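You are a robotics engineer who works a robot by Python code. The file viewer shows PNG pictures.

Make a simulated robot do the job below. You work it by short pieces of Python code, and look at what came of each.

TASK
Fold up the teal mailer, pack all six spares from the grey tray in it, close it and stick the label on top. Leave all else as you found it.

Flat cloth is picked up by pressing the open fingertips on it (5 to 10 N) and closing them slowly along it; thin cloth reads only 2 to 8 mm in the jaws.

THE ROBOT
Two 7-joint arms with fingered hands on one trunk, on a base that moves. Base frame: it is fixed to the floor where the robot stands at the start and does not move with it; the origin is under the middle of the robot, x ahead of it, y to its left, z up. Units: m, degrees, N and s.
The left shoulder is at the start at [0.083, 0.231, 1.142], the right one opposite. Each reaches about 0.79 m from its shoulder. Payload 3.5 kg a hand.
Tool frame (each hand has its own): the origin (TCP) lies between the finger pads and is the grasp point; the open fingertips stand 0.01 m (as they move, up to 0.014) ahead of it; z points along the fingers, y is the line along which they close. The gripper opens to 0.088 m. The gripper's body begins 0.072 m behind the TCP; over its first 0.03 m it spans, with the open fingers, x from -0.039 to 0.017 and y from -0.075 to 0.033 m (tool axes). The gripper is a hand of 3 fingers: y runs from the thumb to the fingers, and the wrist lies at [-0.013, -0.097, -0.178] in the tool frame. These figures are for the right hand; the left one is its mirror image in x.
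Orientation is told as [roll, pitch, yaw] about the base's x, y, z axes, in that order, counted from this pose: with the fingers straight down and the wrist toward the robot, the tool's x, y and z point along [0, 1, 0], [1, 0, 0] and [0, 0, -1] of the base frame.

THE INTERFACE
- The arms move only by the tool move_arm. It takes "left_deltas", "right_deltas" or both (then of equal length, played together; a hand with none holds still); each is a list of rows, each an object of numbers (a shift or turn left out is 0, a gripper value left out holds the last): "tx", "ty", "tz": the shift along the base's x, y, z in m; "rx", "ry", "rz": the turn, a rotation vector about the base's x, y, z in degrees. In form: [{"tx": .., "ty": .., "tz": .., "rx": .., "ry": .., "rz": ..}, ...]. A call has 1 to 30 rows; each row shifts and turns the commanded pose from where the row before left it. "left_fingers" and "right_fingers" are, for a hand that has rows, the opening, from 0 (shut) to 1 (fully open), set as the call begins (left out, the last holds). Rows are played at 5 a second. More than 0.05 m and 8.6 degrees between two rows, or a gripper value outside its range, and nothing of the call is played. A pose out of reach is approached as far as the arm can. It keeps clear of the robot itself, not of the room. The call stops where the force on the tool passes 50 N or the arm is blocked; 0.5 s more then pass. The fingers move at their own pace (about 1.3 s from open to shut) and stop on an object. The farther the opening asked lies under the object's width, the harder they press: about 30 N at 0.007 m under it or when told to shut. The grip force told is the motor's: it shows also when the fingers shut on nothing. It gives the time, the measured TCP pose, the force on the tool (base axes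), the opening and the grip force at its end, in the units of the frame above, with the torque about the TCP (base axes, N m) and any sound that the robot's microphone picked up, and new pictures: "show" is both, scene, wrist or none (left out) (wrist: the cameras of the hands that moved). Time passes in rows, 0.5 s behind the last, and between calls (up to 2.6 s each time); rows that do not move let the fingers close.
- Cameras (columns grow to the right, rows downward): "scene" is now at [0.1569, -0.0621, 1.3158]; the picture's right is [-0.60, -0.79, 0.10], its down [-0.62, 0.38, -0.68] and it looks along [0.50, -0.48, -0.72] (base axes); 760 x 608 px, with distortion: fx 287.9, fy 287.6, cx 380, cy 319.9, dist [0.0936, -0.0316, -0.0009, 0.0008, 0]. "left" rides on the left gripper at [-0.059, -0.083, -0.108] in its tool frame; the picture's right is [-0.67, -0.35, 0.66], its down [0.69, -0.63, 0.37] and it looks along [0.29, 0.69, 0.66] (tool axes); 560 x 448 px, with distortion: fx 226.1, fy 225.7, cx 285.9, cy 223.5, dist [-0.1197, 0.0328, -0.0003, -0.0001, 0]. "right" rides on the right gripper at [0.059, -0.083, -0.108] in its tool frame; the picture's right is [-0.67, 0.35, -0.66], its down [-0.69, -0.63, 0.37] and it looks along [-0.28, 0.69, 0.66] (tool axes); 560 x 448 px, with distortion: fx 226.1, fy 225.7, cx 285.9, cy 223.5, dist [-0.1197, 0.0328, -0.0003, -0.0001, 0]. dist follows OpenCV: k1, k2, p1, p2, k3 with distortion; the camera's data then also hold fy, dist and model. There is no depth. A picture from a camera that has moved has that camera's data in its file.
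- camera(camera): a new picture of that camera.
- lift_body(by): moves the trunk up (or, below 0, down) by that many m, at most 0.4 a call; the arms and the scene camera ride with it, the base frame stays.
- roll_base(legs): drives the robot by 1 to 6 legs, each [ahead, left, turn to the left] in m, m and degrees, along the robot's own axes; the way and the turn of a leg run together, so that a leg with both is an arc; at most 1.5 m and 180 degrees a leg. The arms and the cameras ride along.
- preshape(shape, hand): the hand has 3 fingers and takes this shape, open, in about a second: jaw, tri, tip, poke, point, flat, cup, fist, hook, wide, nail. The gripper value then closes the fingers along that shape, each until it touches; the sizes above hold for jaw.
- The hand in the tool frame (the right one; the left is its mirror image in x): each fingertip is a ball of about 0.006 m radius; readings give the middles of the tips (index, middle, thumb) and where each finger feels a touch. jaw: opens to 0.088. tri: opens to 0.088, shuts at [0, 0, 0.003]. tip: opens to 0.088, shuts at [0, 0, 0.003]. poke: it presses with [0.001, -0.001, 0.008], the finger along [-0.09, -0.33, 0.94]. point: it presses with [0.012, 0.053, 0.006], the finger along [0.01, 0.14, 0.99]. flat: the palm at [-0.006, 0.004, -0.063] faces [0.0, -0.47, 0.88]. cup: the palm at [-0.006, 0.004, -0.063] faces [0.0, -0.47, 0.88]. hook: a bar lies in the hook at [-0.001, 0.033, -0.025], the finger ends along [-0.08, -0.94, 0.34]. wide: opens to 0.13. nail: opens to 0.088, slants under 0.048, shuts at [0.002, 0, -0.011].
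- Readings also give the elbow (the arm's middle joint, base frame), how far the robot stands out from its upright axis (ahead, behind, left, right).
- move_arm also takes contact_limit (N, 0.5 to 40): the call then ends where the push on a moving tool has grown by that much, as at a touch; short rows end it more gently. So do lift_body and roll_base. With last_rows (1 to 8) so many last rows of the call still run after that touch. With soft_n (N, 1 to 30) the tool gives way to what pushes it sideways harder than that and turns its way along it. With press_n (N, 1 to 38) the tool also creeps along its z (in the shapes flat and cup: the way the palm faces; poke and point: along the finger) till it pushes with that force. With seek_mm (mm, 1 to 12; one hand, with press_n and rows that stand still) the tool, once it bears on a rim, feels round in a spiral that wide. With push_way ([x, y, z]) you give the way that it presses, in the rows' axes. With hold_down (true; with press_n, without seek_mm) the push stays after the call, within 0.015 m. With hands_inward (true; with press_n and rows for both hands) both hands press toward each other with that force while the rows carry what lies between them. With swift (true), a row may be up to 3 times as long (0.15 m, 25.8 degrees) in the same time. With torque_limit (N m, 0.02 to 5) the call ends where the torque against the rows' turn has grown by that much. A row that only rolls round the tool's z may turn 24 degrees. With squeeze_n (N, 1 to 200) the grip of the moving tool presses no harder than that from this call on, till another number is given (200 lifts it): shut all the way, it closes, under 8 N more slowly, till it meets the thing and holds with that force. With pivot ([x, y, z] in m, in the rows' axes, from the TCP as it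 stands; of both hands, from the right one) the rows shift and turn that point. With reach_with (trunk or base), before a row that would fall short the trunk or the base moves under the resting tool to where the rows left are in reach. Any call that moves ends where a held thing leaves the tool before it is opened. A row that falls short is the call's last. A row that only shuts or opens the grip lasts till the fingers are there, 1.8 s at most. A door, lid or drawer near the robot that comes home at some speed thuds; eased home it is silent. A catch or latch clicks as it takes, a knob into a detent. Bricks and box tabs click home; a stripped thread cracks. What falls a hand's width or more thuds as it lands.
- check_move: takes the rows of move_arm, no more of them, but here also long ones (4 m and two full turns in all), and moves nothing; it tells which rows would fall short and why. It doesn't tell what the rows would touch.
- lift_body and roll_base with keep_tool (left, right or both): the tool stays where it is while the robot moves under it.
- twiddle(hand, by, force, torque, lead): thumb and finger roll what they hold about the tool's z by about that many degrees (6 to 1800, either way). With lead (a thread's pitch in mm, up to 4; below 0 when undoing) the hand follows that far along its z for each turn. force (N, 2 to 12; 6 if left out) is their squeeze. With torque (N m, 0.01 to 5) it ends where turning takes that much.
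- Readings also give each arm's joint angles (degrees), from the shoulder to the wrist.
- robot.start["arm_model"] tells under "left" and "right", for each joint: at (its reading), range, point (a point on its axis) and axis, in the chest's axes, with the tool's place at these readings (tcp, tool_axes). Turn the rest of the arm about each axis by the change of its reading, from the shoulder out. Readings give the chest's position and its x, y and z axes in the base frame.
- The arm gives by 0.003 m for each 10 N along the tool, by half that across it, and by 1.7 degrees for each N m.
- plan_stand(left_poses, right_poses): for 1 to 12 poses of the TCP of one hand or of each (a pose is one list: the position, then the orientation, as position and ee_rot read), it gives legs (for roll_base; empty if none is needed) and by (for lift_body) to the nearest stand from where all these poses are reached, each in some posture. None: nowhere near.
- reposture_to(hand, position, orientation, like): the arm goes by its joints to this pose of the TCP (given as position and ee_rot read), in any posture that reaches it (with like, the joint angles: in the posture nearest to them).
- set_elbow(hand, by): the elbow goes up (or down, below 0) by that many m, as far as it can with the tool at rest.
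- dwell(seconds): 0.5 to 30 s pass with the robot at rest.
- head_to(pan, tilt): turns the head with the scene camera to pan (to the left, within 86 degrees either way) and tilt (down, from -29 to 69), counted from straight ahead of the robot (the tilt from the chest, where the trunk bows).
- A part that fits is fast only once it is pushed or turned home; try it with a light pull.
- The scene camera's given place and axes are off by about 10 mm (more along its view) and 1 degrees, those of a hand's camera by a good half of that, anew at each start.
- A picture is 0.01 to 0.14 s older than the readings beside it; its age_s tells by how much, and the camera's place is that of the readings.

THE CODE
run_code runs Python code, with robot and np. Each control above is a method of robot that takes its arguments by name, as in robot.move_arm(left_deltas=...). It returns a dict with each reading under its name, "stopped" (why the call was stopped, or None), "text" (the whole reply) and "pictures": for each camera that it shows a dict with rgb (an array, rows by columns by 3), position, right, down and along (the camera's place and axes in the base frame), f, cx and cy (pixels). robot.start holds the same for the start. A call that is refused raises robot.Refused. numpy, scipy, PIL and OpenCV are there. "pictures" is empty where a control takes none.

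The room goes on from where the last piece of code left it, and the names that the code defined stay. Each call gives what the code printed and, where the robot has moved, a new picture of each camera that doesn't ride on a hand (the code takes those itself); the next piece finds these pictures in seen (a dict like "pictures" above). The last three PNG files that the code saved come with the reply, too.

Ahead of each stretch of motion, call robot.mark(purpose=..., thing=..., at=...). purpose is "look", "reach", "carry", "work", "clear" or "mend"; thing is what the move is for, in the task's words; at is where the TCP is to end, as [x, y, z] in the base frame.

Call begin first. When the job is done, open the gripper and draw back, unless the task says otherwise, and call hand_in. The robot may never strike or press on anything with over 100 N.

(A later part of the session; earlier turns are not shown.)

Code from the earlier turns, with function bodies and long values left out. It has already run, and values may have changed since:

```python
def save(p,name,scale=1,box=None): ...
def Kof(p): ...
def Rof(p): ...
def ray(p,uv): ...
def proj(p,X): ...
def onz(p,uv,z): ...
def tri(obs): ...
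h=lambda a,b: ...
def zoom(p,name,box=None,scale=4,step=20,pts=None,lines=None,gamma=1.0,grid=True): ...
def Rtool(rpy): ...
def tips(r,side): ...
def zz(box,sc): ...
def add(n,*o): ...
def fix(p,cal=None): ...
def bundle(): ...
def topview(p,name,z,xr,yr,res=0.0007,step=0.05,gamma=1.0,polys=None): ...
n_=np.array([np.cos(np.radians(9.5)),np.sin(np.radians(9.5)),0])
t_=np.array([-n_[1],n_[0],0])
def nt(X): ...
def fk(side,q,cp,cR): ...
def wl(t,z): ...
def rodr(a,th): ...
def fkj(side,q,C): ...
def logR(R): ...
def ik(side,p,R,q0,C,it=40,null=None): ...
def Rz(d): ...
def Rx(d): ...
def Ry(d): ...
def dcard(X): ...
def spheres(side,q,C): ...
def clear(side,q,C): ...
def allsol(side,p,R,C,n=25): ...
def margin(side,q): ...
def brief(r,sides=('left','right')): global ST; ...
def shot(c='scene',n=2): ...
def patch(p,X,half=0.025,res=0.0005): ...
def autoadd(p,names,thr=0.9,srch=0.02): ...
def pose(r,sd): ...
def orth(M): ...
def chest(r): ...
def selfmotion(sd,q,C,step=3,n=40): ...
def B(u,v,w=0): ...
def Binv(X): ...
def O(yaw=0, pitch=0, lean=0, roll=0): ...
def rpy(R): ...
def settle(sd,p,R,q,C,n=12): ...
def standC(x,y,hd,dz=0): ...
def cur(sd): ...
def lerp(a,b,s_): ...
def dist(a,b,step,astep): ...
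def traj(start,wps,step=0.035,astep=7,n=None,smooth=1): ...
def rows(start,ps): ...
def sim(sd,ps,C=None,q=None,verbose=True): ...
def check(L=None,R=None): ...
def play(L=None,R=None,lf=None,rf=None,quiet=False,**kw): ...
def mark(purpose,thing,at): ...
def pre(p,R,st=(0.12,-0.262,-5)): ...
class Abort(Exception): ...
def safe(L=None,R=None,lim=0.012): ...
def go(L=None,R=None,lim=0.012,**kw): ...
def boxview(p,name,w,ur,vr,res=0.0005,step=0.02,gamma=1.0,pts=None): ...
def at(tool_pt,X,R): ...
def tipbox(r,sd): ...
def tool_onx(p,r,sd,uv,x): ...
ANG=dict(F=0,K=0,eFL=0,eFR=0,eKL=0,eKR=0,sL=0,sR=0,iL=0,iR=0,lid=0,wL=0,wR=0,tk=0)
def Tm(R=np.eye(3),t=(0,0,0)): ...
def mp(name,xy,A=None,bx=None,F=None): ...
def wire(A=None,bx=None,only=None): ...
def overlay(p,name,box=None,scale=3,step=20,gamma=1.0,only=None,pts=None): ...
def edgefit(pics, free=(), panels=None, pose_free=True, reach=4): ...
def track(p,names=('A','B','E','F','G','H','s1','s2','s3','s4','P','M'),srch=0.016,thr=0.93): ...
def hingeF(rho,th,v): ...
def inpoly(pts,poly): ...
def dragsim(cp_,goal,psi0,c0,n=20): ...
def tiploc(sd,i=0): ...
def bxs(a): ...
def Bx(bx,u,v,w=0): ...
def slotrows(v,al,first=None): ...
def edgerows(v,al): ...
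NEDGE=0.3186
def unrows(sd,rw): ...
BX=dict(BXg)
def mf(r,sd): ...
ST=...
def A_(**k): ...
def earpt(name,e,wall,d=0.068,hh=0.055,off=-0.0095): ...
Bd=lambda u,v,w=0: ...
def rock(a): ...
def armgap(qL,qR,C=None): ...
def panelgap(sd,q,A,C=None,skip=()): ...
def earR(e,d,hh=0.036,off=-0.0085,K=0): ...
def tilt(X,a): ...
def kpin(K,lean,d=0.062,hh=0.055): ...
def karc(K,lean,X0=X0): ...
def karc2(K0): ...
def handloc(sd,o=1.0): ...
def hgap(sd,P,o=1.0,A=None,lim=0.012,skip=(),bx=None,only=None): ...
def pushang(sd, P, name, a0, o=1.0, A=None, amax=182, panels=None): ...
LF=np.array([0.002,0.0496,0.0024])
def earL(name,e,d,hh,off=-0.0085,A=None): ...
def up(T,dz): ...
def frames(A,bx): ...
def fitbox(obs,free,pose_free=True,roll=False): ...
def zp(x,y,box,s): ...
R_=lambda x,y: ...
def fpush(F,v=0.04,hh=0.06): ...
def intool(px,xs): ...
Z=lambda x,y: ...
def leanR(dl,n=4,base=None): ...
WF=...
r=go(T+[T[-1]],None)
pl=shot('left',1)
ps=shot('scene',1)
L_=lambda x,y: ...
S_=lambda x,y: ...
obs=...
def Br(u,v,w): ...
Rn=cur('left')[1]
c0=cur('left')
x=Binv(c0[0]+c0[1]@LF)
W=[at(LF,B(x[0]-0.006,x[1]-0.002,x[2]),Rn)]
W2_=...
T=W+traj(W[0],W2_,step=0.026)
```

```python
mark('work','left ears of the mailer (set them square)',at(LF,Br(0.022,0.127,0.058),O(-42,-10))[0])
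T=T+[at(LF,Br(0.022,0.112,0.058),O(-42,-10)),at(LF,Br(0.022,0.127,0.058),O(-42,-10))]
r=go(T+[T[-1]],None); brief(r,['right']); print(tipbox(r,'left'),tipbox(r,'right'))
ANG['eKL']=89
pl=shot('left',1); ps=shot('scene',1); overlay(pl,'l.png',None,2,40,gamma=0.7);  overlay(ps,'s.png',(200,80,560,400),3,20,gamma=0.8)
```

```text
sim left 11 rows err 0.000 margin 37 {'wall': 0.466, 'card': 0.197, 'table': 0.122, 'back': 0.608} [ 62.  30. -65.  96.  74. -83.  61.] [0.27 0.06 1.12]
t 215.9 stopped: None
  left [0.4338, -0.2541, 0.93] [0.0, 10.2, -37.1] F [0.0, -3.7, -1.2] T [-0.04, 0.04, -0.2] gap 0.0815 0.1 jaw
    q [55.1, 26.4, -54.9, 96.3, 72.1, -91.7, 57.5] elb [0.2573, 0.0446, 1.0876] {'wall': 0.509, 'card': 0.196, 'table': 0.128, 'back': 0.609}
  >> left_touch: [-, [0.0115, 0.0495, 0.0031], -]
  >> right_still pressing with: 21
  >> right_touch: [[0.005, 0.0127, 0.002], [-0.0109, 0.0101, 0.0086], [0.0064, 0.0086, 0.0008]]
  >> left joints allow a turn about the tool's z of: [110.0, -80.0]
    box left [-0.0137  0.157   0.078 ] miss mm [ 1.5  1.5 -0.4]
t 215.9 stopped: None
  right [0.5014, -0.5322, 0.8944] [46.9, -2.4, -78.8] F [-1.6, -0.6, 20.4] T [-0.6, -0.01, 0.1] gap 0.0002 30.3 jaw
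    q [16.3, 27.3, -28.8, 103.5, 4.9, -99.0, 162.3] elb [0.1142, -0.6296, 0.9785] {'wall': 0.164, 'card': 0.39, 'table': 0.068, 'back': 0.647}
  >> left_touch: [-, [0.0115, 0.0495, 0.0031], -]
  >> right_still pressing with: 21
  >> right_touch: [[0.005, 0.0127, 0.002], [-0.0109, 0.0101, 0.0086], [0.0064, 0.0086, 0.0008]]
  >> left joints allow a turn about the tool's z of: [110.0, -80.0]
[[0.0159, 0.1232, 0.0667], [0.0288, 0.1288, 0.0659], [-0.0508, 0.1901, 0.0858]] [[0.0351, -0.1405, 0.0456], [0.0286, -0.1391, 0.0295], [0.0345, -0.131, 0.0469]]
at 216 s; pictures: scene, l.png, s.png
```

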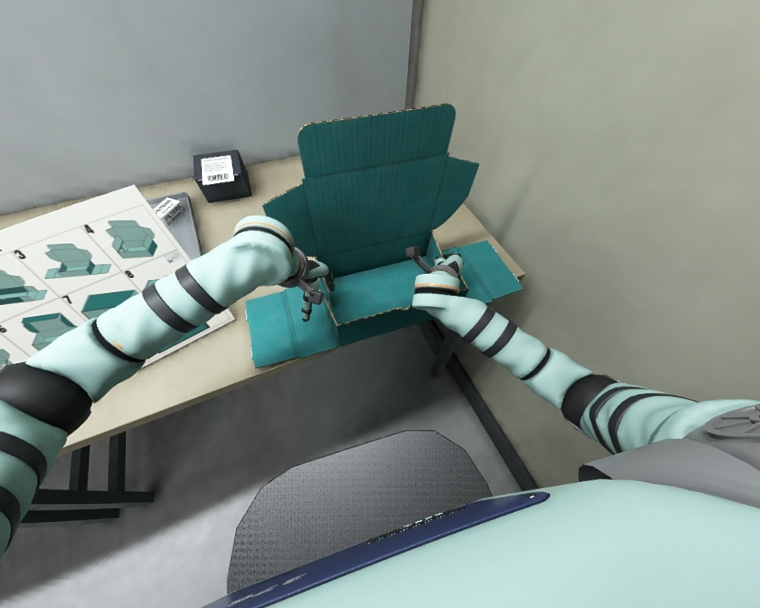

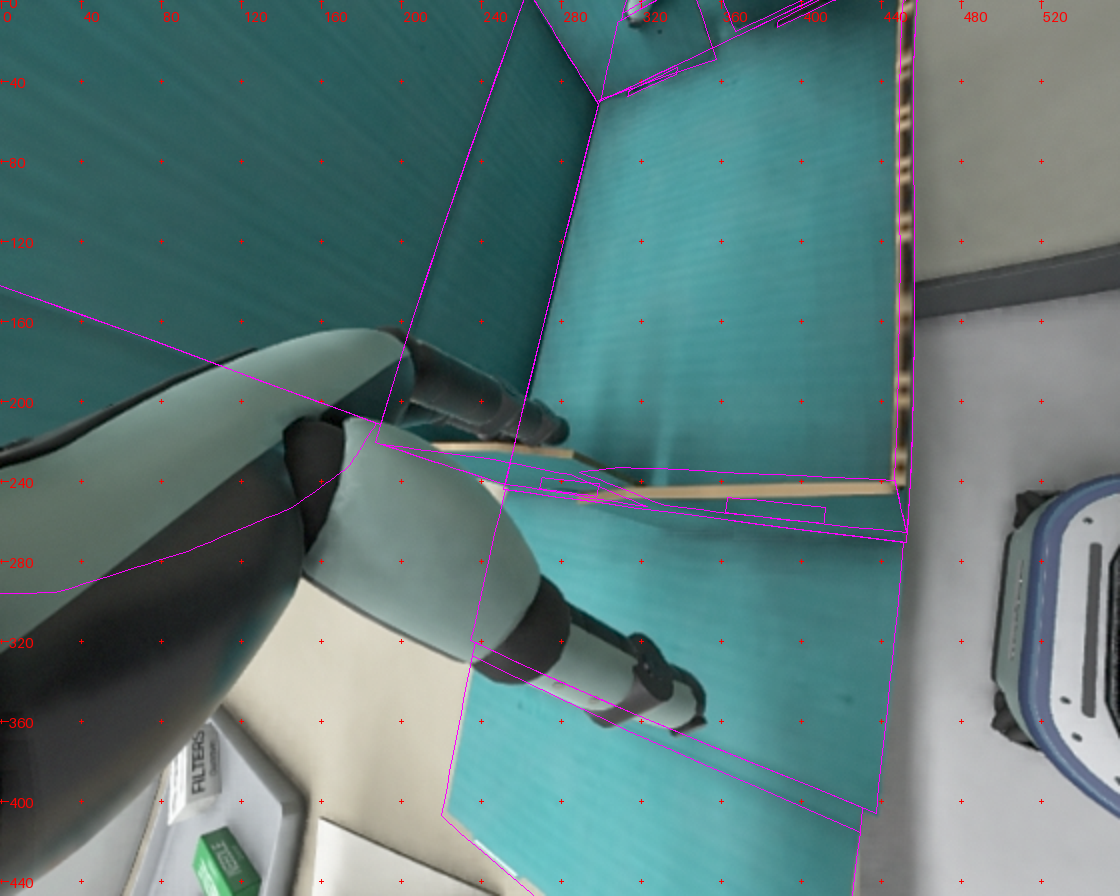

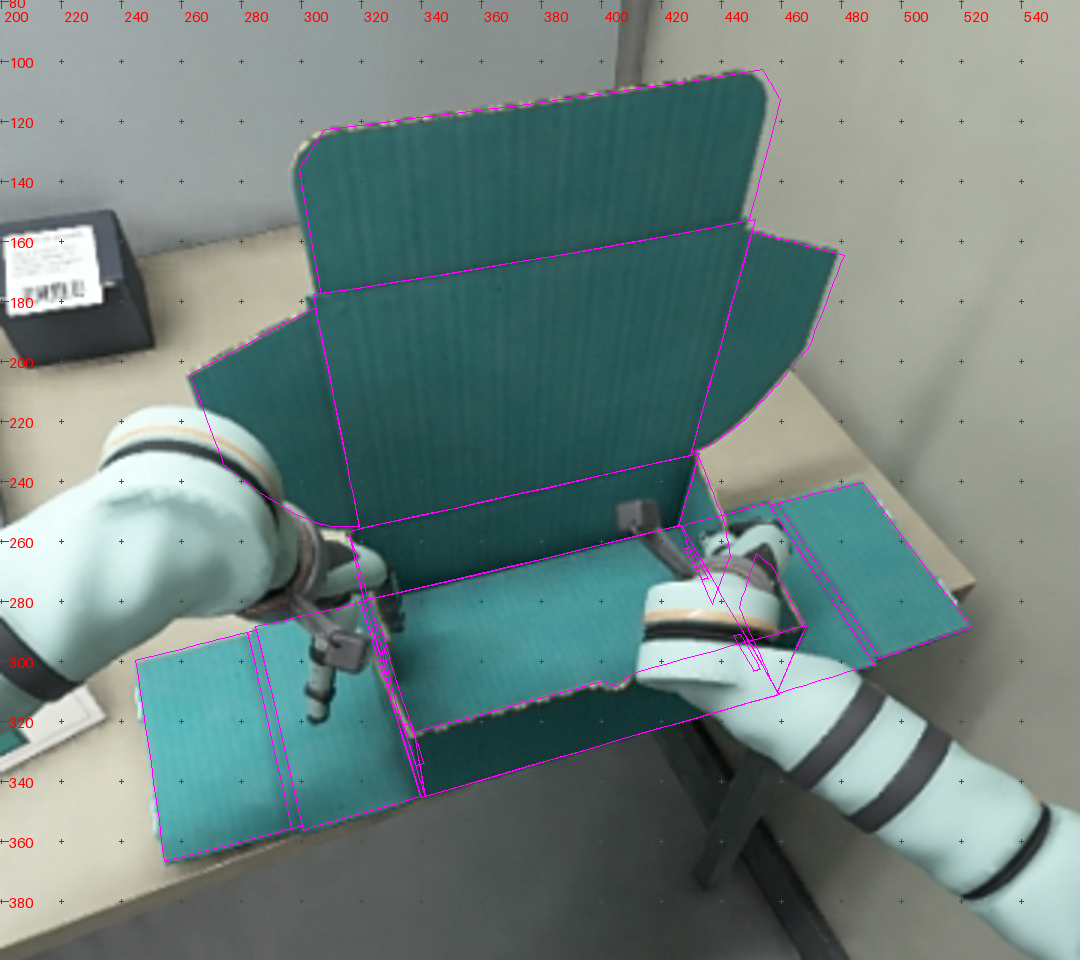

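```python
L_=lambda x,y: zp(x,y,(0,0),2); S_=lambda x,y: zp(x,y,(200,80),3)
obs=[(ps,'iL',(0.082,0.0853),S_(165,863)),(ps,'F',(0.0815,0.1397),S_(805,626)),(ps,'wL',(0.074,-0.146),S_(188,376)),(ps,'wR',(0.074,0.146),S_(839,253)),(ps,'F',(0.0815,-0.1397),S_(414,737)),
(pl,'eFL',(0.064,0.076),L_(580,493)),(pl,'eKL',(0.0885,-0.064),L_(572,452)),(pl,'iL',(0.082,-0.0853),L_(446,815)),(pl,'sL',(0.0825,-0.0915),L_(471,641)),(pl,'sL',(0.0825,0.0915),L_(877,812)),(pl,'F',(0.0815,-0.1397),L_(897,487)),(pl,'K',(0,-0.1397),L_(598,101))]
fitbox(obs,['eFL','eKL','F','K'],roll=True)
print('iL corners',[nt(x) for x in mp('iL',np.array([[0.082,-0.0853],[0.082,0.0853],[0,0.088]]))])
def sidept(s,i,rho,u,off=-0.0088,side='L',A=None):
    A=dict(A or ANG); A['s'+side]=s; A['i'+side]=i; sg=-1 if side=='L' else 1
    return mp('i'+side,np.array([[rho,sg*u,off]]),A=A)[0]
Rh=O(-45,42); q=ST['left_joint angles']
hook0=at(LF,B(-0.108,0.305,0.006),Rh); hook1=at(LF,B(-0.074,0.283,0.0045),Rh)
for P in (hook0,hook1):
    print(hgap('left',P,lim=0.02)); S,N=handloc('left'); X=P[0]+S[:,:3]@P[1].T; dt=np.hypot(np.maximum(NEDGE-X@n_,0),np.maximum(X[:,2]-0.8496,0))-S[:,3]; print('table',dt.min().round(4),N[dt.argmin()], 'thumb',dt[26:39].min().round(4))
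c0=cur('left')
W=[at(LF,Br(0.016,0.118,0.10),O(-42,-6)),at(LF,B(-0.04,0.21,0.125),O(-44,12)),at(LF,B(-0.115,0.30,0.07),O(-45,34)),hook0]
T=traj(c0,W,step=0.04); q=sim('left',T)
for P in T: print(Binv(P[0]+P[1]@LF).round(3),hgap('left',P,lim=0.015))
WS=[hook1]+[at(LF,sidept(s,0,rho,u,off),O(y,p)) for s,rho,u,off,y,p in ((15,0.055,-0.068,-0.014,-46,42),(30,0.055,-0.062,-0.012,-48,41),(45,0.055,-0.055,-0.0105,-52,39),(60,0.055,-0.045,-0.010,-56,37),(75,0.055,-0.035,-0.010,-60,35),(88,0.055,-0.025,-0.010,-65,33))]
for P in WS:
    q=sim('left',[P],q=q,verbose=False); print(Binv(P[0]+P[1]@LF).round(3),round(margin('left',q)),{k:round(float(v),3) for k,v in clear('left',q,chest(ST)).items()},q.round(0))
```

```text
{'eFL': 84.7, 'eKL': 94.8, 'F': 92.6, 'K': 91.4} {'c': array([ 0.4619, -0.4086,  0.852 ]), 'psi': np.float64(5.193), 'roll': np.float64(1.6771)} nt [ 0.388 -0.479  0.852] res [ 0.1  0.3  0.7  0.1  0.8 20.8  0.3  0.5  1.2  1.1  0.6  2.2]
iL corners [array([ 0.497, -0.173,  0.865]), array([ 0.327, -0.16 ,  0.865]), array([ 0.318, -0.241,  0.863])]
{'iL': (11.2, 'middle0')}
table 0.0068 middle0 thumb 0.0591
{'iL': (-7.9, 'index10')}
table 0.0009 index0 thumb 0.0268
sim left 9 rows, err 0.000 margin 10 {'wall': 0.509, 'card': 0.183, 'table': 0.061, 'back': 0.621} [-12.  46. -34. 108.  -4.  13.  24.] [-0.06  0.17  1.02]
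[0.014 0.121 0.104] {}
[-0.004  0.15   0.114] {}
[-0.023  0.182  0.12 ] {}
[-0.044  0.213  0.116] {}
[-0.066  0.241  0.106] {}
[-0.087  0.267  0.09 ] {}
[-0.107  0.291  0.072] {}
[-0.112  0.302  0.041] {}
[-0.108  0.305  0.006] {'iL': (11.2, 'middle0')}
[-0.074  0.283  0.004] 39 {'wall': 0.717, 'card': 0.158, 'table': 0.032, 'back': 0.728} [ -5.  43. -37. 105.  -1.  10.  24.]
[-0.068  0.285  0.036] 34 {'wall': 0.719, 'card': 0.158, 'table': 0.037, 'back': 0.721} [ -3.  48. -37. 110.   3.   5.  27.]
[-0.062  0.272  0.074] 27 {'wall': 0.707, 'card': 0.167, 'table': 0.062, 'back': 0.713} [  1.  52. -38. 117.   9.  -2.  30.]
[-0.055  0.249  0.106] 23 {'wall': 0.687, 'card': 0.177, 'table': 0.092, 'back': 0.702} [ 11.  57. -43. 121.  15.  -9.  34.]
[-0.045  0.22   0.131] 21 {'wall': 0.66, 'card': 0.182, 'table': 0.117, 'back': 0.688} [ 23.  59. -50. 123.  23. -14.  36.]
[-0.035  0.185  0.147] 23 {'wall': 0.627, 'card': 0.184, 'table': 0.135, 'back': 0.675} [ 35.  58. -57. 121.  31. -17.  36.]
[-0.025  0.153  0.153] 28 {'wall': 0.596, 'card': 0.178, 'table': 0.145, 'back': 0.655} [ 47.  56. -66. 116.  39. -15.  33.]
at 216 s; pictures: none, as the robot has not moved
```

```python
hook0=at(LF,B(-0.108,0.305,0.008),Rh)
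W=[at(LF,Br(0.016,0.116,0.10),O(-42,-6)),at(LF,B(-0.035,0.21,0.125),O(-44,14)),at(LF,B(-0.110,0.30,0.07),O(-45,34)),hook0]
T=traj(cur('left'),W,step=0.04)
mark('reach','left side wall of the mailer',hook1[0])
r=go(T,None); brief(r,['right']); print(tipbox(r,'left'),tipbox(r,'right'))
pl=shot('left',1); ps=shot('scene',1); overlay(pl,'l.png',None,2,40,gamma=0.7);  overlay(ps,'s.png',(200,80,560,420),3,20,gamma=0.8)
```

```text
sim left 9 rows err 0.000 margin 11 {'wall': 0.507, 'card': 0.184, 'table': 0.062, 'back': 0.62} [-12.  46. -34. 109.  -3.  13.  24.] [-0.06  0.18  1.02]
t 218.8 stopped: None
  left [0.2945, -0.0924, 0.8295] [-0.4, -42.3, -39.9] F [0.1, -0.5, -0.3] T [-0.02, 0.01, -0.03] gap 0.0811 0.1 jaw
    q [-12.0, 47.0, -34.7, 109.0, -0.5, 13.5, 21.0] elb [-0.0615, 0.1744, 1.0249] {'wall': 0.743, 'card': 0.188, 'table': 0.067, 'back': 0.765}
  >> right_still pressing with: 21
  >> right_touch: [[0.005, 0.0123, 0.0015], [-0.0107, 0.0101, 0.0084], [0.0068, 0.0087, 0.0]]
  >> left joints allow a turn about the tool's z of: [200.0, -60.0]
    box left [-0.1381  0.33   -0.0225] miss mm [-1.4 -0.9  0.9]
t 218.8 stopped: None
  right [0.5002, -0.5318, 0.8938] [46.8, -2.7, -78.7] F [2.0, -1.8, 20.1] T [-0.65, 0.08, 0.11] gap 0.0002 30.4 jaw
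    q [16.4, 27.3, -28.9, 103.2, 4.8, -98.9, 162.3] elb [0.1142, -0.6296, 0.9785] {'wall': 0.165, 'card': 0.389, 'table': 0.068, 'back': 0.648}
  >> right_still pressing with: 21
  >> right_touch: [[0.005, 0.0123, 0.0015], [-0.0107, 0.0101, 0.0084], [0.0068, 0.0087, 0.0]]
  >> left joints allow a turn about the tool's z of: [200.0, -60.0]
[[-0.1155, 0.3002, 0.0075], [-0.1044, 0.3093, 0.0083], [-0.1642, 0.3555, -0.0572]] [[0.0335, -0.1415, 0.0446], [0.0273, -0.1393, 0.0289], [0.0332, -0.131, 0.0463]]
at 219 s; pictures: scene, l.png, s.png
```

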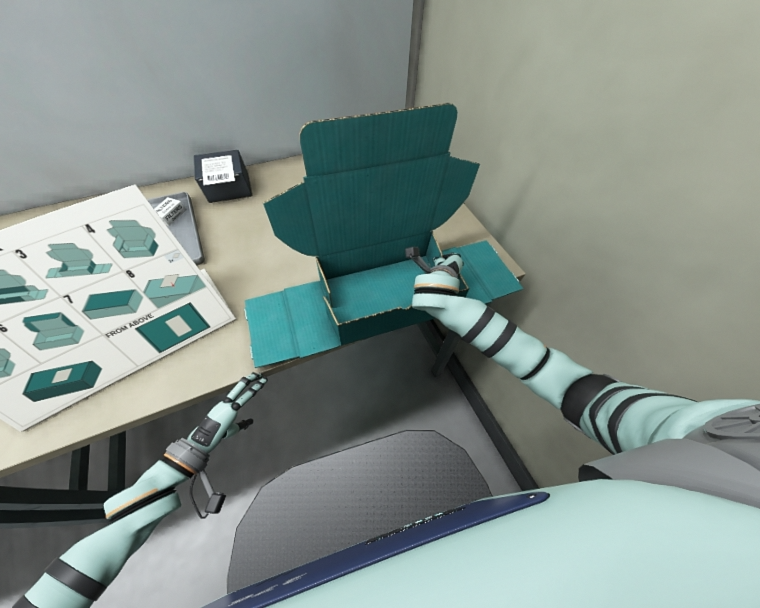

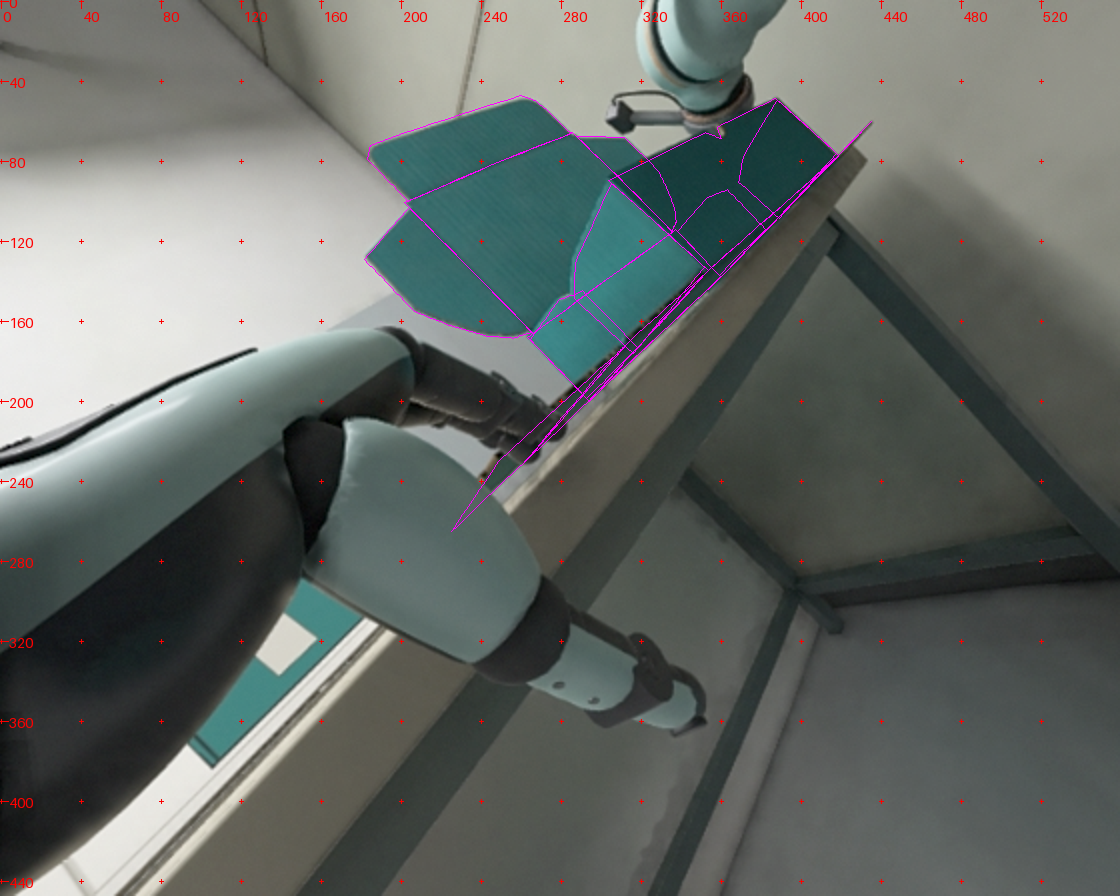

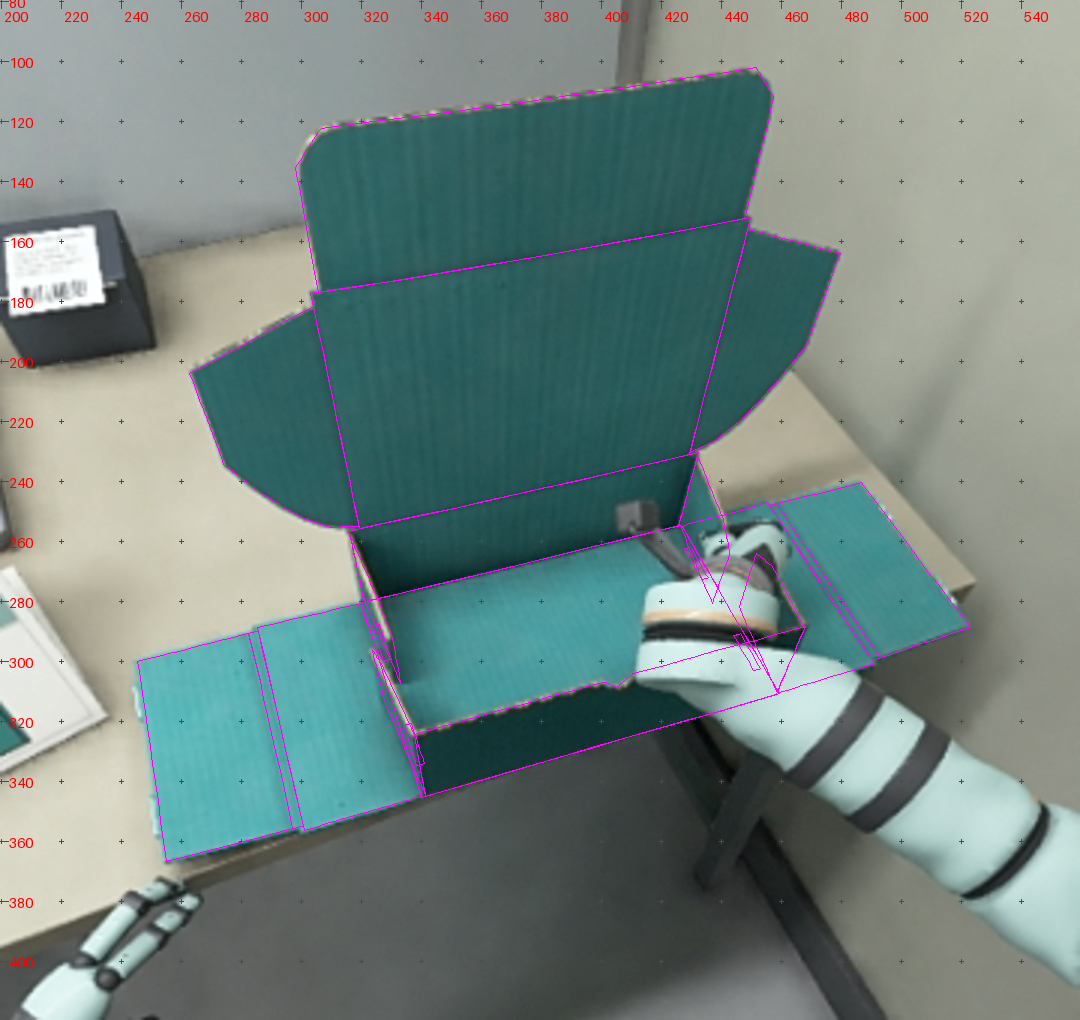

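```python
pl=shot('left',2); pf=fix(pl); print(Binv(np.array(pf['position'])))
ln=[np.array([n_*NEDGE+t_*t+[0,0,0.8496] for t in np.linspace(-0.5,-0.05,20)])]
zoom(pl,'l.png',(210,130,350,270),7,10,gamma=0.7,lines=[proj(pf,w) for w in ln],pts=proj(pf,np.vstack([tips(ST,'left')[:2],mp('iL',np.array([[0.082,0.0853,-0.0012],[0.04,0.087,-0.0012],[0,0.088,-0.0012]]))])))
```

```text
[-0.2573  0.3808  0.0006]
at 221 s; pictures: l.png
```

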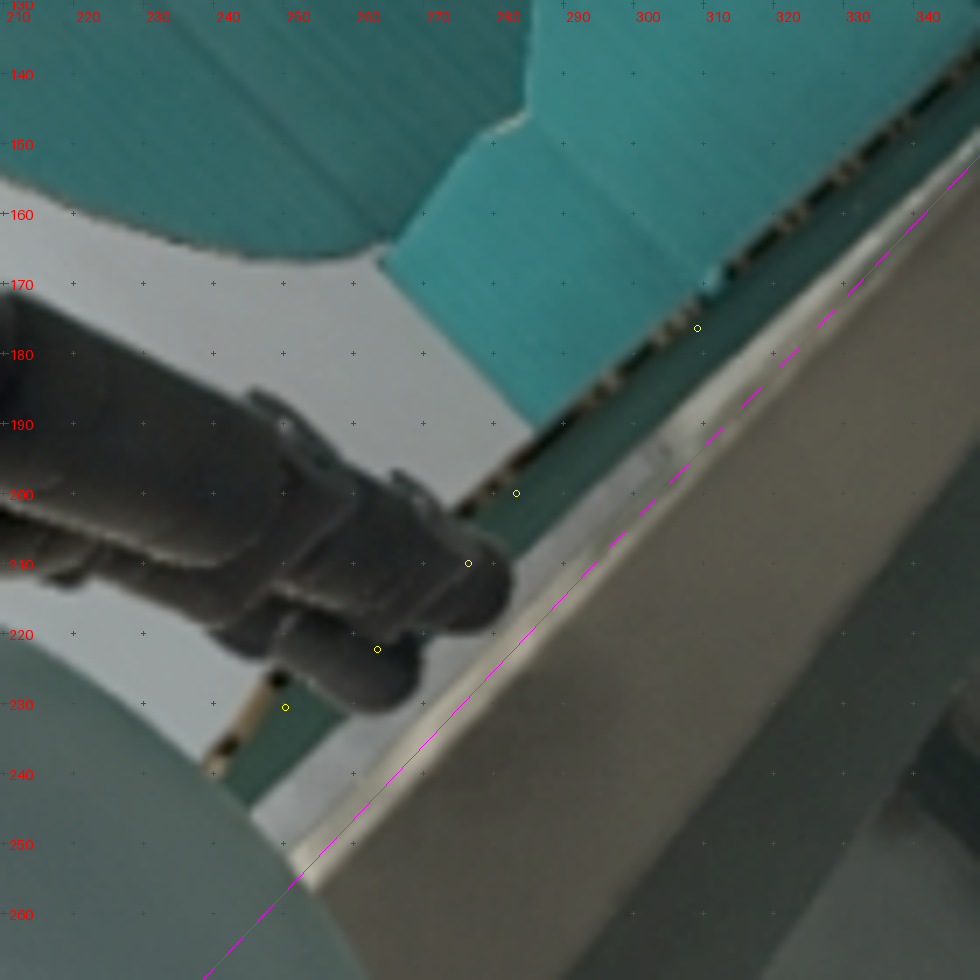

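```python
hook1=at(LF,B(-0.072,0.283,0.0065),Rh)
WS=[at(LF,sidept(s,0,rho,u,off),O(y,p)) for s,rho,u,off,y,p in ((15,0.055,-0.066,-0.016,-46,42),(30,0.055,-0.061,-0.013,-48,41))]
T=[at(LF,B(-0.090,0.294,0.006),Rh),hook1]+traj(hook1,WS,step=0.022,smooth=0)
mark('work','left side wall of the mailer (fold it up)',at(LF,sidept(88,0,0.055,-0.025),O(-65,33))[0])
r=go(T+[T[-1]]*2,None); brief(r,['right']); print(tipbox(r,'left'),tipbox(r,'right'),mf(r,'left'),mf(r,'right'))
ANG['sL']=30
pl=shot('left',1); ps=shot('scene',1); overlay(pl,'l.png',(140,20,460,300),3,20,gamma=0.7);  overlay(ps,'s.png',(200,80,560,420),3,20,gamma=0.8)
```

```text
sim left 8 rows err 0.000 margin 28 {'wall': 0.708, 'card': 0.156, 'table': 0.032, 'back': 0.712} [  2.  52. -39. 116.  14.  -2.  25.] [0.   0.2  1.04]
t 223.3 stopped: None
  left [0.3462, -0.1154, 0.8952] [0.1, -40.8, -42.4] F [-2.7, 1.4, 0.1] T [-0.08, -0.09, 0.03] gap 0.0815 0.0 jaw
    q [0.8, 52.8, -37.8, 117.7, 8.5, -2.6, 30.9] elb [0.0042, 0.1981, 1.0413] {'wall': 0.711, 'card': 0.17, 'table': 0.066, 'back': 0.715}
  >> left_mean force: [-2.59, 0.77, -0.59]
  >> left_touch: [-, [0.0125, 0.0569, -0.0029], -]
  >> right_mean force: [3.37, -4.07, 22.65]
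  >> right_still pressing with: 21
  >> right_touch: [[0.0052, 0.0146, 0.0019], [-0.0102, 0.0088, 0.0088], [0.0067, 0.0112, -0.001]]
  >> left joints allow a turn about the tool's z of: [230.0, -70.0]
    box left [-0.0887  0.3024  0.0432] miss mm [-0.3  2.7  0.8]
t 223.3 stopped: None
  right [0.5018, -0.5329, 0.8938] [45.7, -1.9, -78.9] F [3.1, -3.4, 21.2] T [-0.4, 0.68, 0.03] gap 0.0002 30.5 jaw
    q [16.6, 26.9, -28.1, 103.2, 6.4, -99.8, 161.4] elb [0.1158, -0.6274, 0.9786] {'wall': 0.166, 'card': 0.39, 'table': 0.068, 'back': 0.645}
  >> left_mean force: [-2.59, 0.77, -0.59]
  >> left_touch: [-, [0.0125, 0.0569, -0.0029], -]
  >> right_mean force: [3.37, -4.07, 22.65]
  >> right_still pressing with: 21
  >> right_touch: [[0.0052, 0.0146, 0.0019], [-0.0102, 0.0088, 0.0088], [0.0067, 0.0112, -0.001]]
  >> left joints allow a turn about the tool's z of: [230.0, -70.0]
[[-0.0668, 0.2711, 0.0722], [-0.0542, 0.2796, 0.0734], [-0.1142, 0.3297, 0.0095]] [[0.0337, -0.1437, 0.0445], [0.0284, -0.1403, 0.0288], [0.0345, -0.1346, 0.048]] [-2.51  1.   -0.59] [ 2.99 -4.36 22.65]
at 224 s; pictures: scene, l.png, s.png
```

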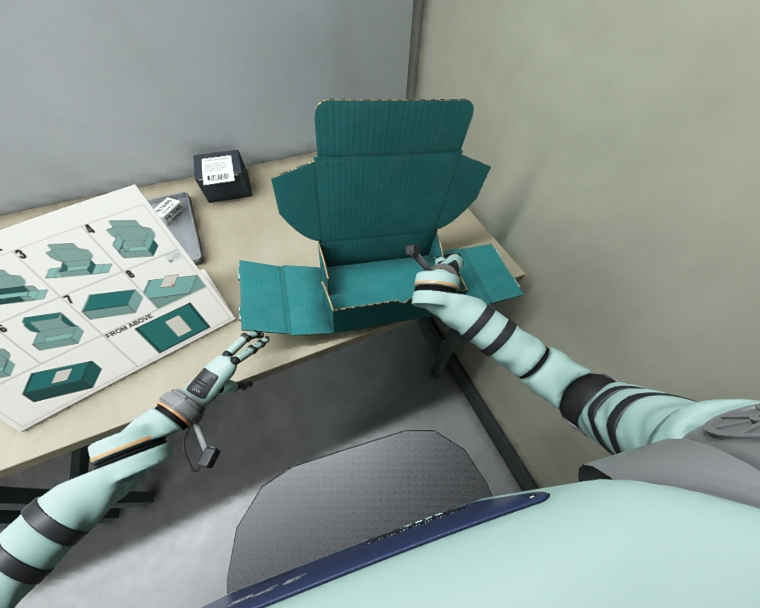

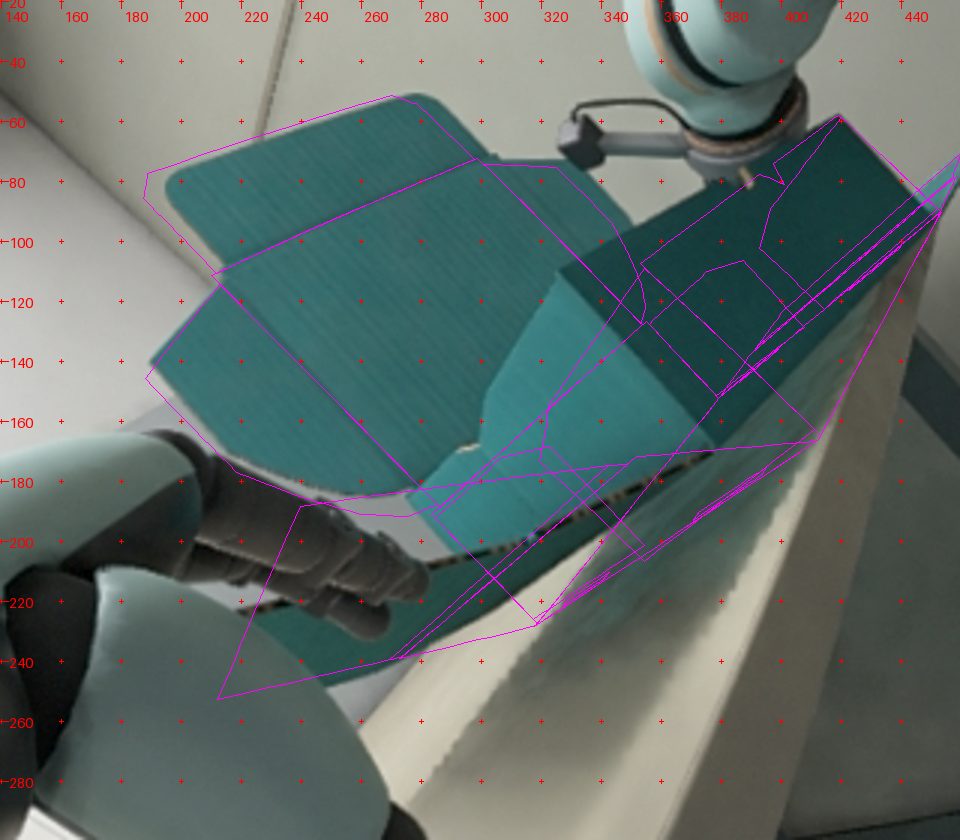

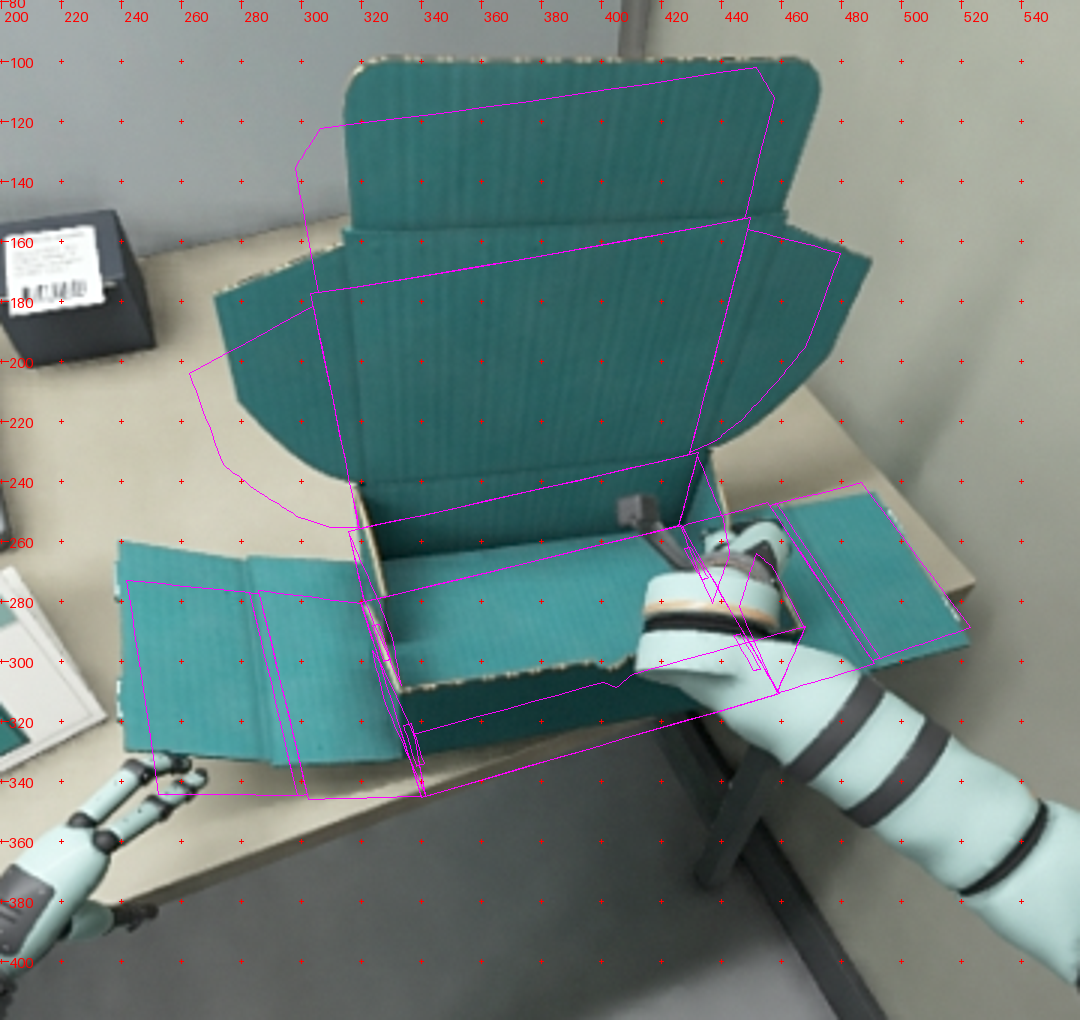

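```python
L_=lambda x,y: zp(x,y,(140,20),3); S_=lambda x,y: zp(x,y,(200,80),3)
obs=[(ps,'iL',(0.082,0.0853),S_(125,751)),(ps,'iL',(0.082,-0.0853),S_(118,541)),(ps,'sL',(0.0825,0.0915),S_(273,766)),(ps,'sL',(0.0825,-0.0915),S_(247,556)),(ps,'wL',(0.074,-0.146),S_(214,297)),(ps,'wR',(0.074,0.146),S_(872,260)),(ps,'F',(0.0815,-0.1397),S_(402,691)),(ps,'iR',(0.082,-0.0853),S_(969,645)),(ps,'iR',(0.082,0.0853),S_(872,490)),(ps,'K',(0.0825,0.1397),S_(357,483)),
(pl,'F',(0.0815,-0.1397),L_(558,271)),(pl,'F',(0,-0.1397),L_(718,452)),(pl,'F',(0.0815,0.1397),L_(841,119)),(pl,'wL',(0.074,-0.146),L_(149,363)),(pl,'eFL',(0.064,0.076),L_(487,388)),(pl,'sL',(0.0825,0.0915),L_(535,536))]
fitbox(obs,['sL','iL','F','K','eFL'],roll=True)
F_=frames(ANG,BX)['iL']; print(((tips(ST,'left')-F_[:3,3])@F_[:3,:3]).round(4)); print(tipbox(ST,'left'),tipbox(ST,'right'))
overlay(pl,'l.png',(140,20,460,300),3,20,gamma=0.7);  overlay(ps,'s.png',(200,80,560,420),3,20,gamma=0.8)
pr=shot('right',1); overlay(pr,'r.png',(160,140,560,448),2.7,20,gamma=0.7)
print('iL corners',[nt(x) for x in mp('iL',np.array([[0.082,-0.0853],[0.082,0.0853],[0,0.088]]))], dcard(mp('iL',np.array([[0.086,y] for y in np.linspace(-0.085,0.085,9)]))).round(3))
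```

```text
{'sL': 13.0, 'iL': 9.4, 'F': 89.4, 'K': 91.9, 'eFL': 85.7} {'c': array([ 0.4762, -0.4059,  0.852 ]), 'psi': np.float64(0.4333), 'roll': np.float64(5.7325)} nt [ 0.403 -0.479  0.852] res [1.  0.4 1.7 1.  1.  0.3 1.  1.2 0.5 0.8 0.9 2.1 1.9 0.5 1.1 0.4]
[[ 0.0391  0.1034 -0.0045]
 [ 0.048   0.0915 -0.0079]
 [ 0.0576  0.1555 -0.0855]]
[[-0.1034, 0.2621, 0.0722], [-0.0915, 0.2715, 0.0734], [-0.1555, 0.3165, 0.0095]] [[0.0312, -0.143, 0.0445], [0.0257, -0.1401, 0.0288], [0.0313, -0.1339, 0.048]]
iL corners [array([ 0.534, -0.198,  0.948]), array([ 0.365, -0.171,  0.948]), array([ 0.351, -0.242,  0.91 ])] [0.065 0.061 0.062 0.068 0.079 0.092 0.107 0.123 0.14 ]
at 226 s; pictures: l.png, s.png, r.png
```

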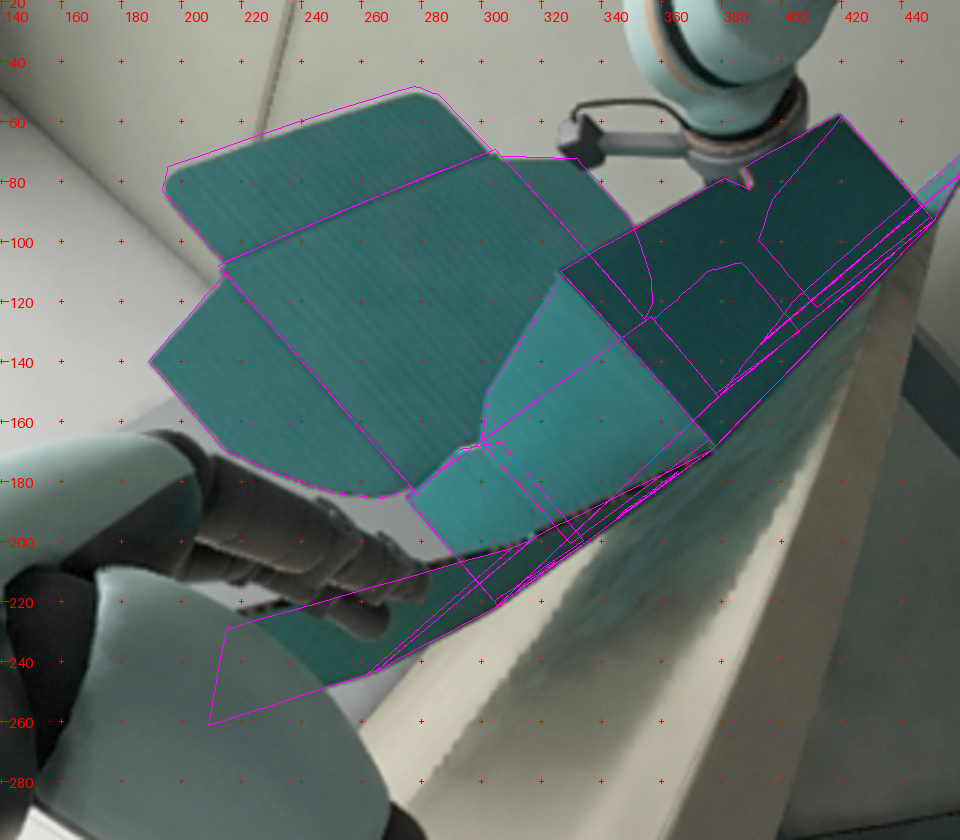

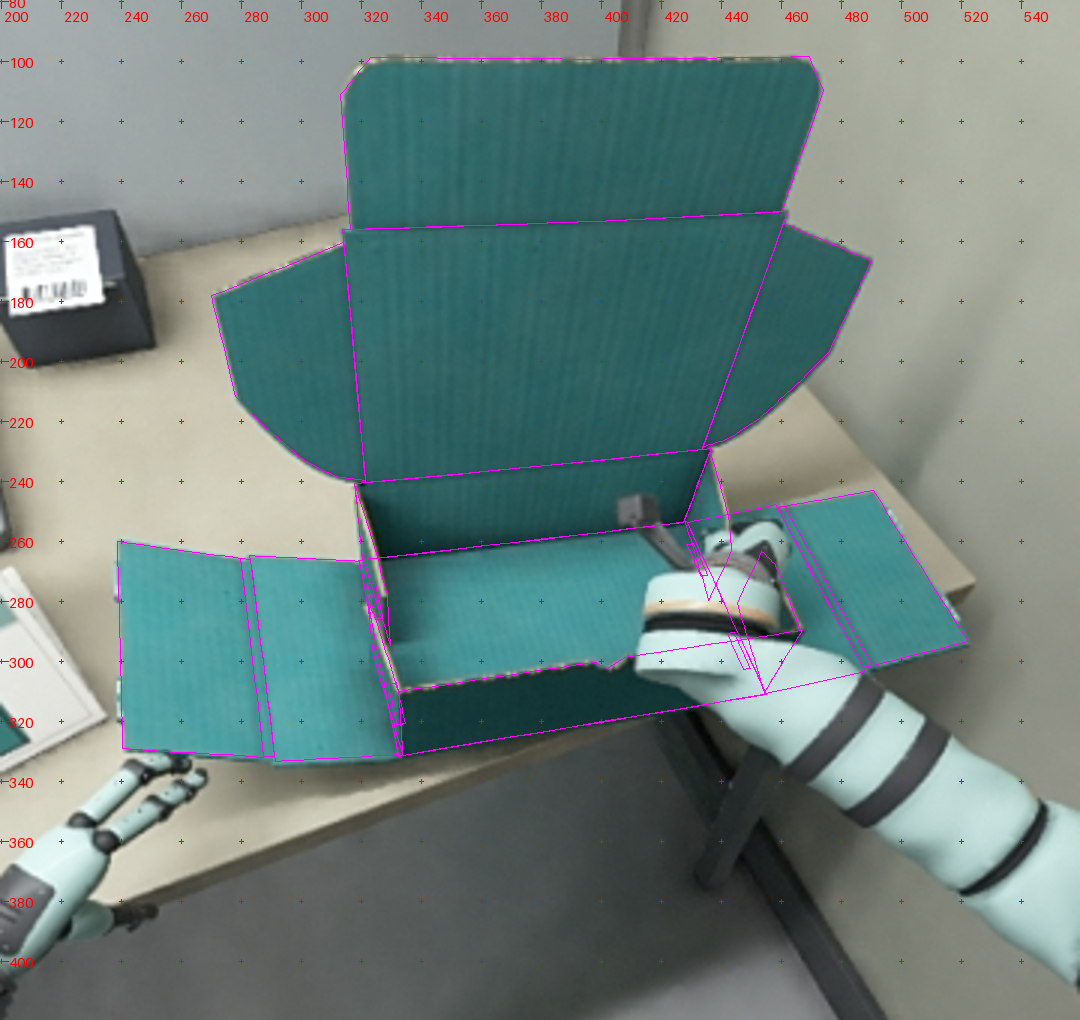

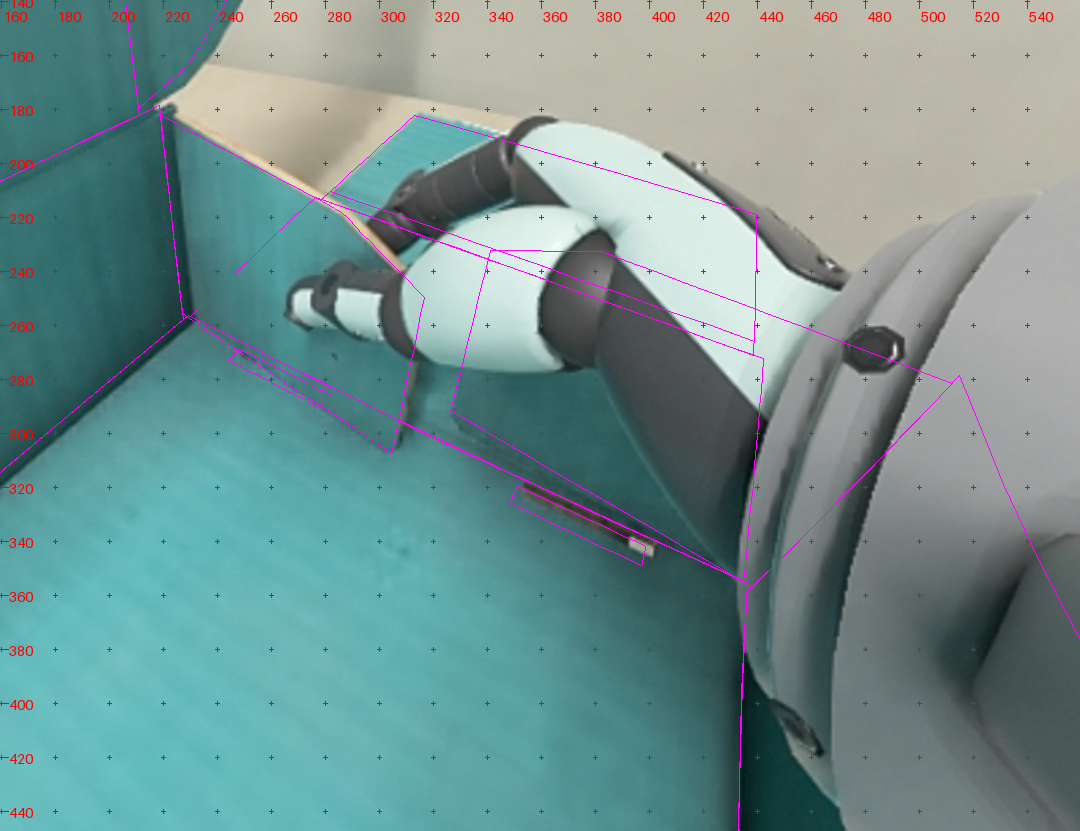

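```python
LM=np.array([0.0092,0.0495,0.0029])
def tabgap(sd,P,o=1.0):
    S,N=handloc(sd,o); X=P[0]+S[:,:3]@P[1].T; dt=np.hypot(np.maximum(NEDGE-X@n_,0),np.maximum(X[:,2]-0.8496,0))-S[:,3]; return round(float(dt.min()),4),N[dt.argmin()]
def ipt(s,i,ro,rho,y,z=-0.0085,side='L'):
    A=dict(ANG); A['s'+side]=s; A['i'+side]=i
    return mp('i'+side,np.array([[rho,y,z]]),A=A,bx=dict(BX,roll=ro))[0]
Rc=cur('left')[1]
def leanw(R,a): return Rz(BX['psi'])@Ry(-a)@Rz(-BX['psi'])@R
c0=cur('left'); e0=(c0[0]+c0[1]@LM)-ipt(13,9.4,5.73,0.048,0.0915,-0.0079); print(e0)
WS=[at(LM,ipt(s,i,ro,0.048,y,z)+e0,leanw(Rz(dy)@Rc,l)) for s,i,ro,y,z,l,dy in ((23,10,5.5,0.091,-0.008,5,-2),(33,10,5.2,0.0895,-0.0083,14,-5),(43,10.5,4.8,0.087,-0.0085,22,-9),(53,11,4.3,0.082,-0.0085,26,-13))]
q=ST['left_joint angles']
for P in WS:
    q=sim('left',[P],q=q,verbose=False); print(Binv(P[0]+P[1]@LM).round(3),tabgap('left',P),round(margin('left',q)),{k:round(float(v),3) for k,v in clear('left',q,chest(ST)).items()},q.round(0))
```

```text
[-0.0011 -0.     -0.    ]
[-0.092  0.262  0.094] (0.0239, 'thumb0') 26 {'wall': 0.703, 'card': 0.172, 'table': 0.073, 'back': 0.713} [  2.  52. -38. 118.   7.  -0.  28.]
[-0.091  0.249  0.112] (0.0321, 'thumb0') 28 {'wall': 0.694, 'card': 0.17, 'table': 0.077, 'back': 0.713} [  3.  50. -37. 116.   2.   7.  21.]
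[-0.088  0.233  0.127] (0.0436, 'thumb0') 31 {'wall': 0.682, 'card': 0.165, 'table': 0.082, 'back': 0.708} [  6.  49. -39. 113.  -1.  14.  15.]
[-0.083  0.215  0.138] (0.0552, 'thumb0') 32 {'wall': 0.667, 'card': 0.162, 'table': 0.085, 'back': 0.698} [ 11.  49. -42. 112.  -2.  15.  13.]
at 226 s; pictures: none, as the robot has not moved
```

```python
T=traj(c0,WS,step=0.016,smooth=0)
mark('work','left side wall of the mailer (fold it up)',T[-1][0])
r=go(T+[T[-1]]*2,None); brief(r,['right']); print(tipbox(r,'left'),tipbox(r,'right'),mf(r,'left'),mf(r,'right'))
ANG.update(sL=53,iL=11); BX['roll']=4.3
pl=shot('left',1); ps=shot('scene',1); overlay(pl,'l.png',(140,20,500,320),3,20,gamma=0.7);  overlay(ps,'s.png',(200,80,560,420),3,20,gamma=0.8)
```

```text
sim left 8 rows err 0.000 margin 26 {'wall': 0.667, 'card': 0.162, 'table': 0.07, 'back': 0.698} [ 11.  49. -43. 112.   1.  15.  10.] [0.05 0.19 1.03]
t 228.0 stopped: None
  left [0.3774, -0.1648, 0.9508] [34.9, -50.6, -80.8] F [-0.7, 1.1, -0.4] T [-0.01, -0.01, -0.05] gap 0.0817 0.1 jaw
    q [9.8, 48.7, -40.7, 112.9, -6.0, 14.7, 17.0] elb [0.0484, 0.1808, 1.0294] {'wall': 0.667, 'card': 0.164, 'table': 0.088, 'back': 0.7}
  >> left_mean force: [-1.33, 1.09, -0.41]
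  >> left_touch: [-, [0.0054, 0.0555, 0.004], -]
  >> right_mean force: [2.35, -3.98, 20.99]
  >> right_still pressing with: 21
  >> right_touch: [[0.0046, 0.014, 0.0014], [-0.01, 0.0091, 0.0091], [0.0069, 0.0103, 0.0003]]
  >> left joints allow a turn about the tool's z of: [120.0, -70.0]
    box left [-0.0969  0.2418  0.0988] miss mm [-0.3 -0.5  0.5]
t 228.0 stopped: None
  right [0.502, -0.5332, 0.8938] [45.8, -2.0, -78.8] F [1.9, -3.4, 21.2] T [-0.49, 0.69, -0.05] gap 0.0002 30.1 jaw
    q [16.6, 27.1, -28.2, 103.3, 6.3, -99.7, 161.3] elb [0.1147, -0.6286, 0.9803] {'wall': 0.165, 'card': 0.39, 'table': 0.068, 'back': 0.644}
  >> left_mean force: [-1.33, 1.09, -0.41]
  >> left_touch: [-, [0.0054, 0.0555, 0.004], -]
  >> right_mean force: [2.35, -3.98, 20.99]
  >> right_still pressing with: 21
  >> right_touch: [[0.0046, 0.014, 0.0014], [-0.01, 0.0091, 0.0091], [0.0069, 0.0103, 0.0003]]
  >> left joints allow a turn about the tool's z of: [120.0, -70.0]
[[-0.0942, 0.2076, 0.1323], [-0.0823, 0.2134, 0.1387], [-0.1014, 0.2725, 0.0592]] [[0.0314, -0.1433, 0.0446], [0.0259, -0.1404, 0.0288], [0.0315, -0.1342, 0.048]] [-1.32  1.1  -0.41] [ 2.32 -4.   20.99]
at 228 s; pictures: scene, l.png, s.png
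```

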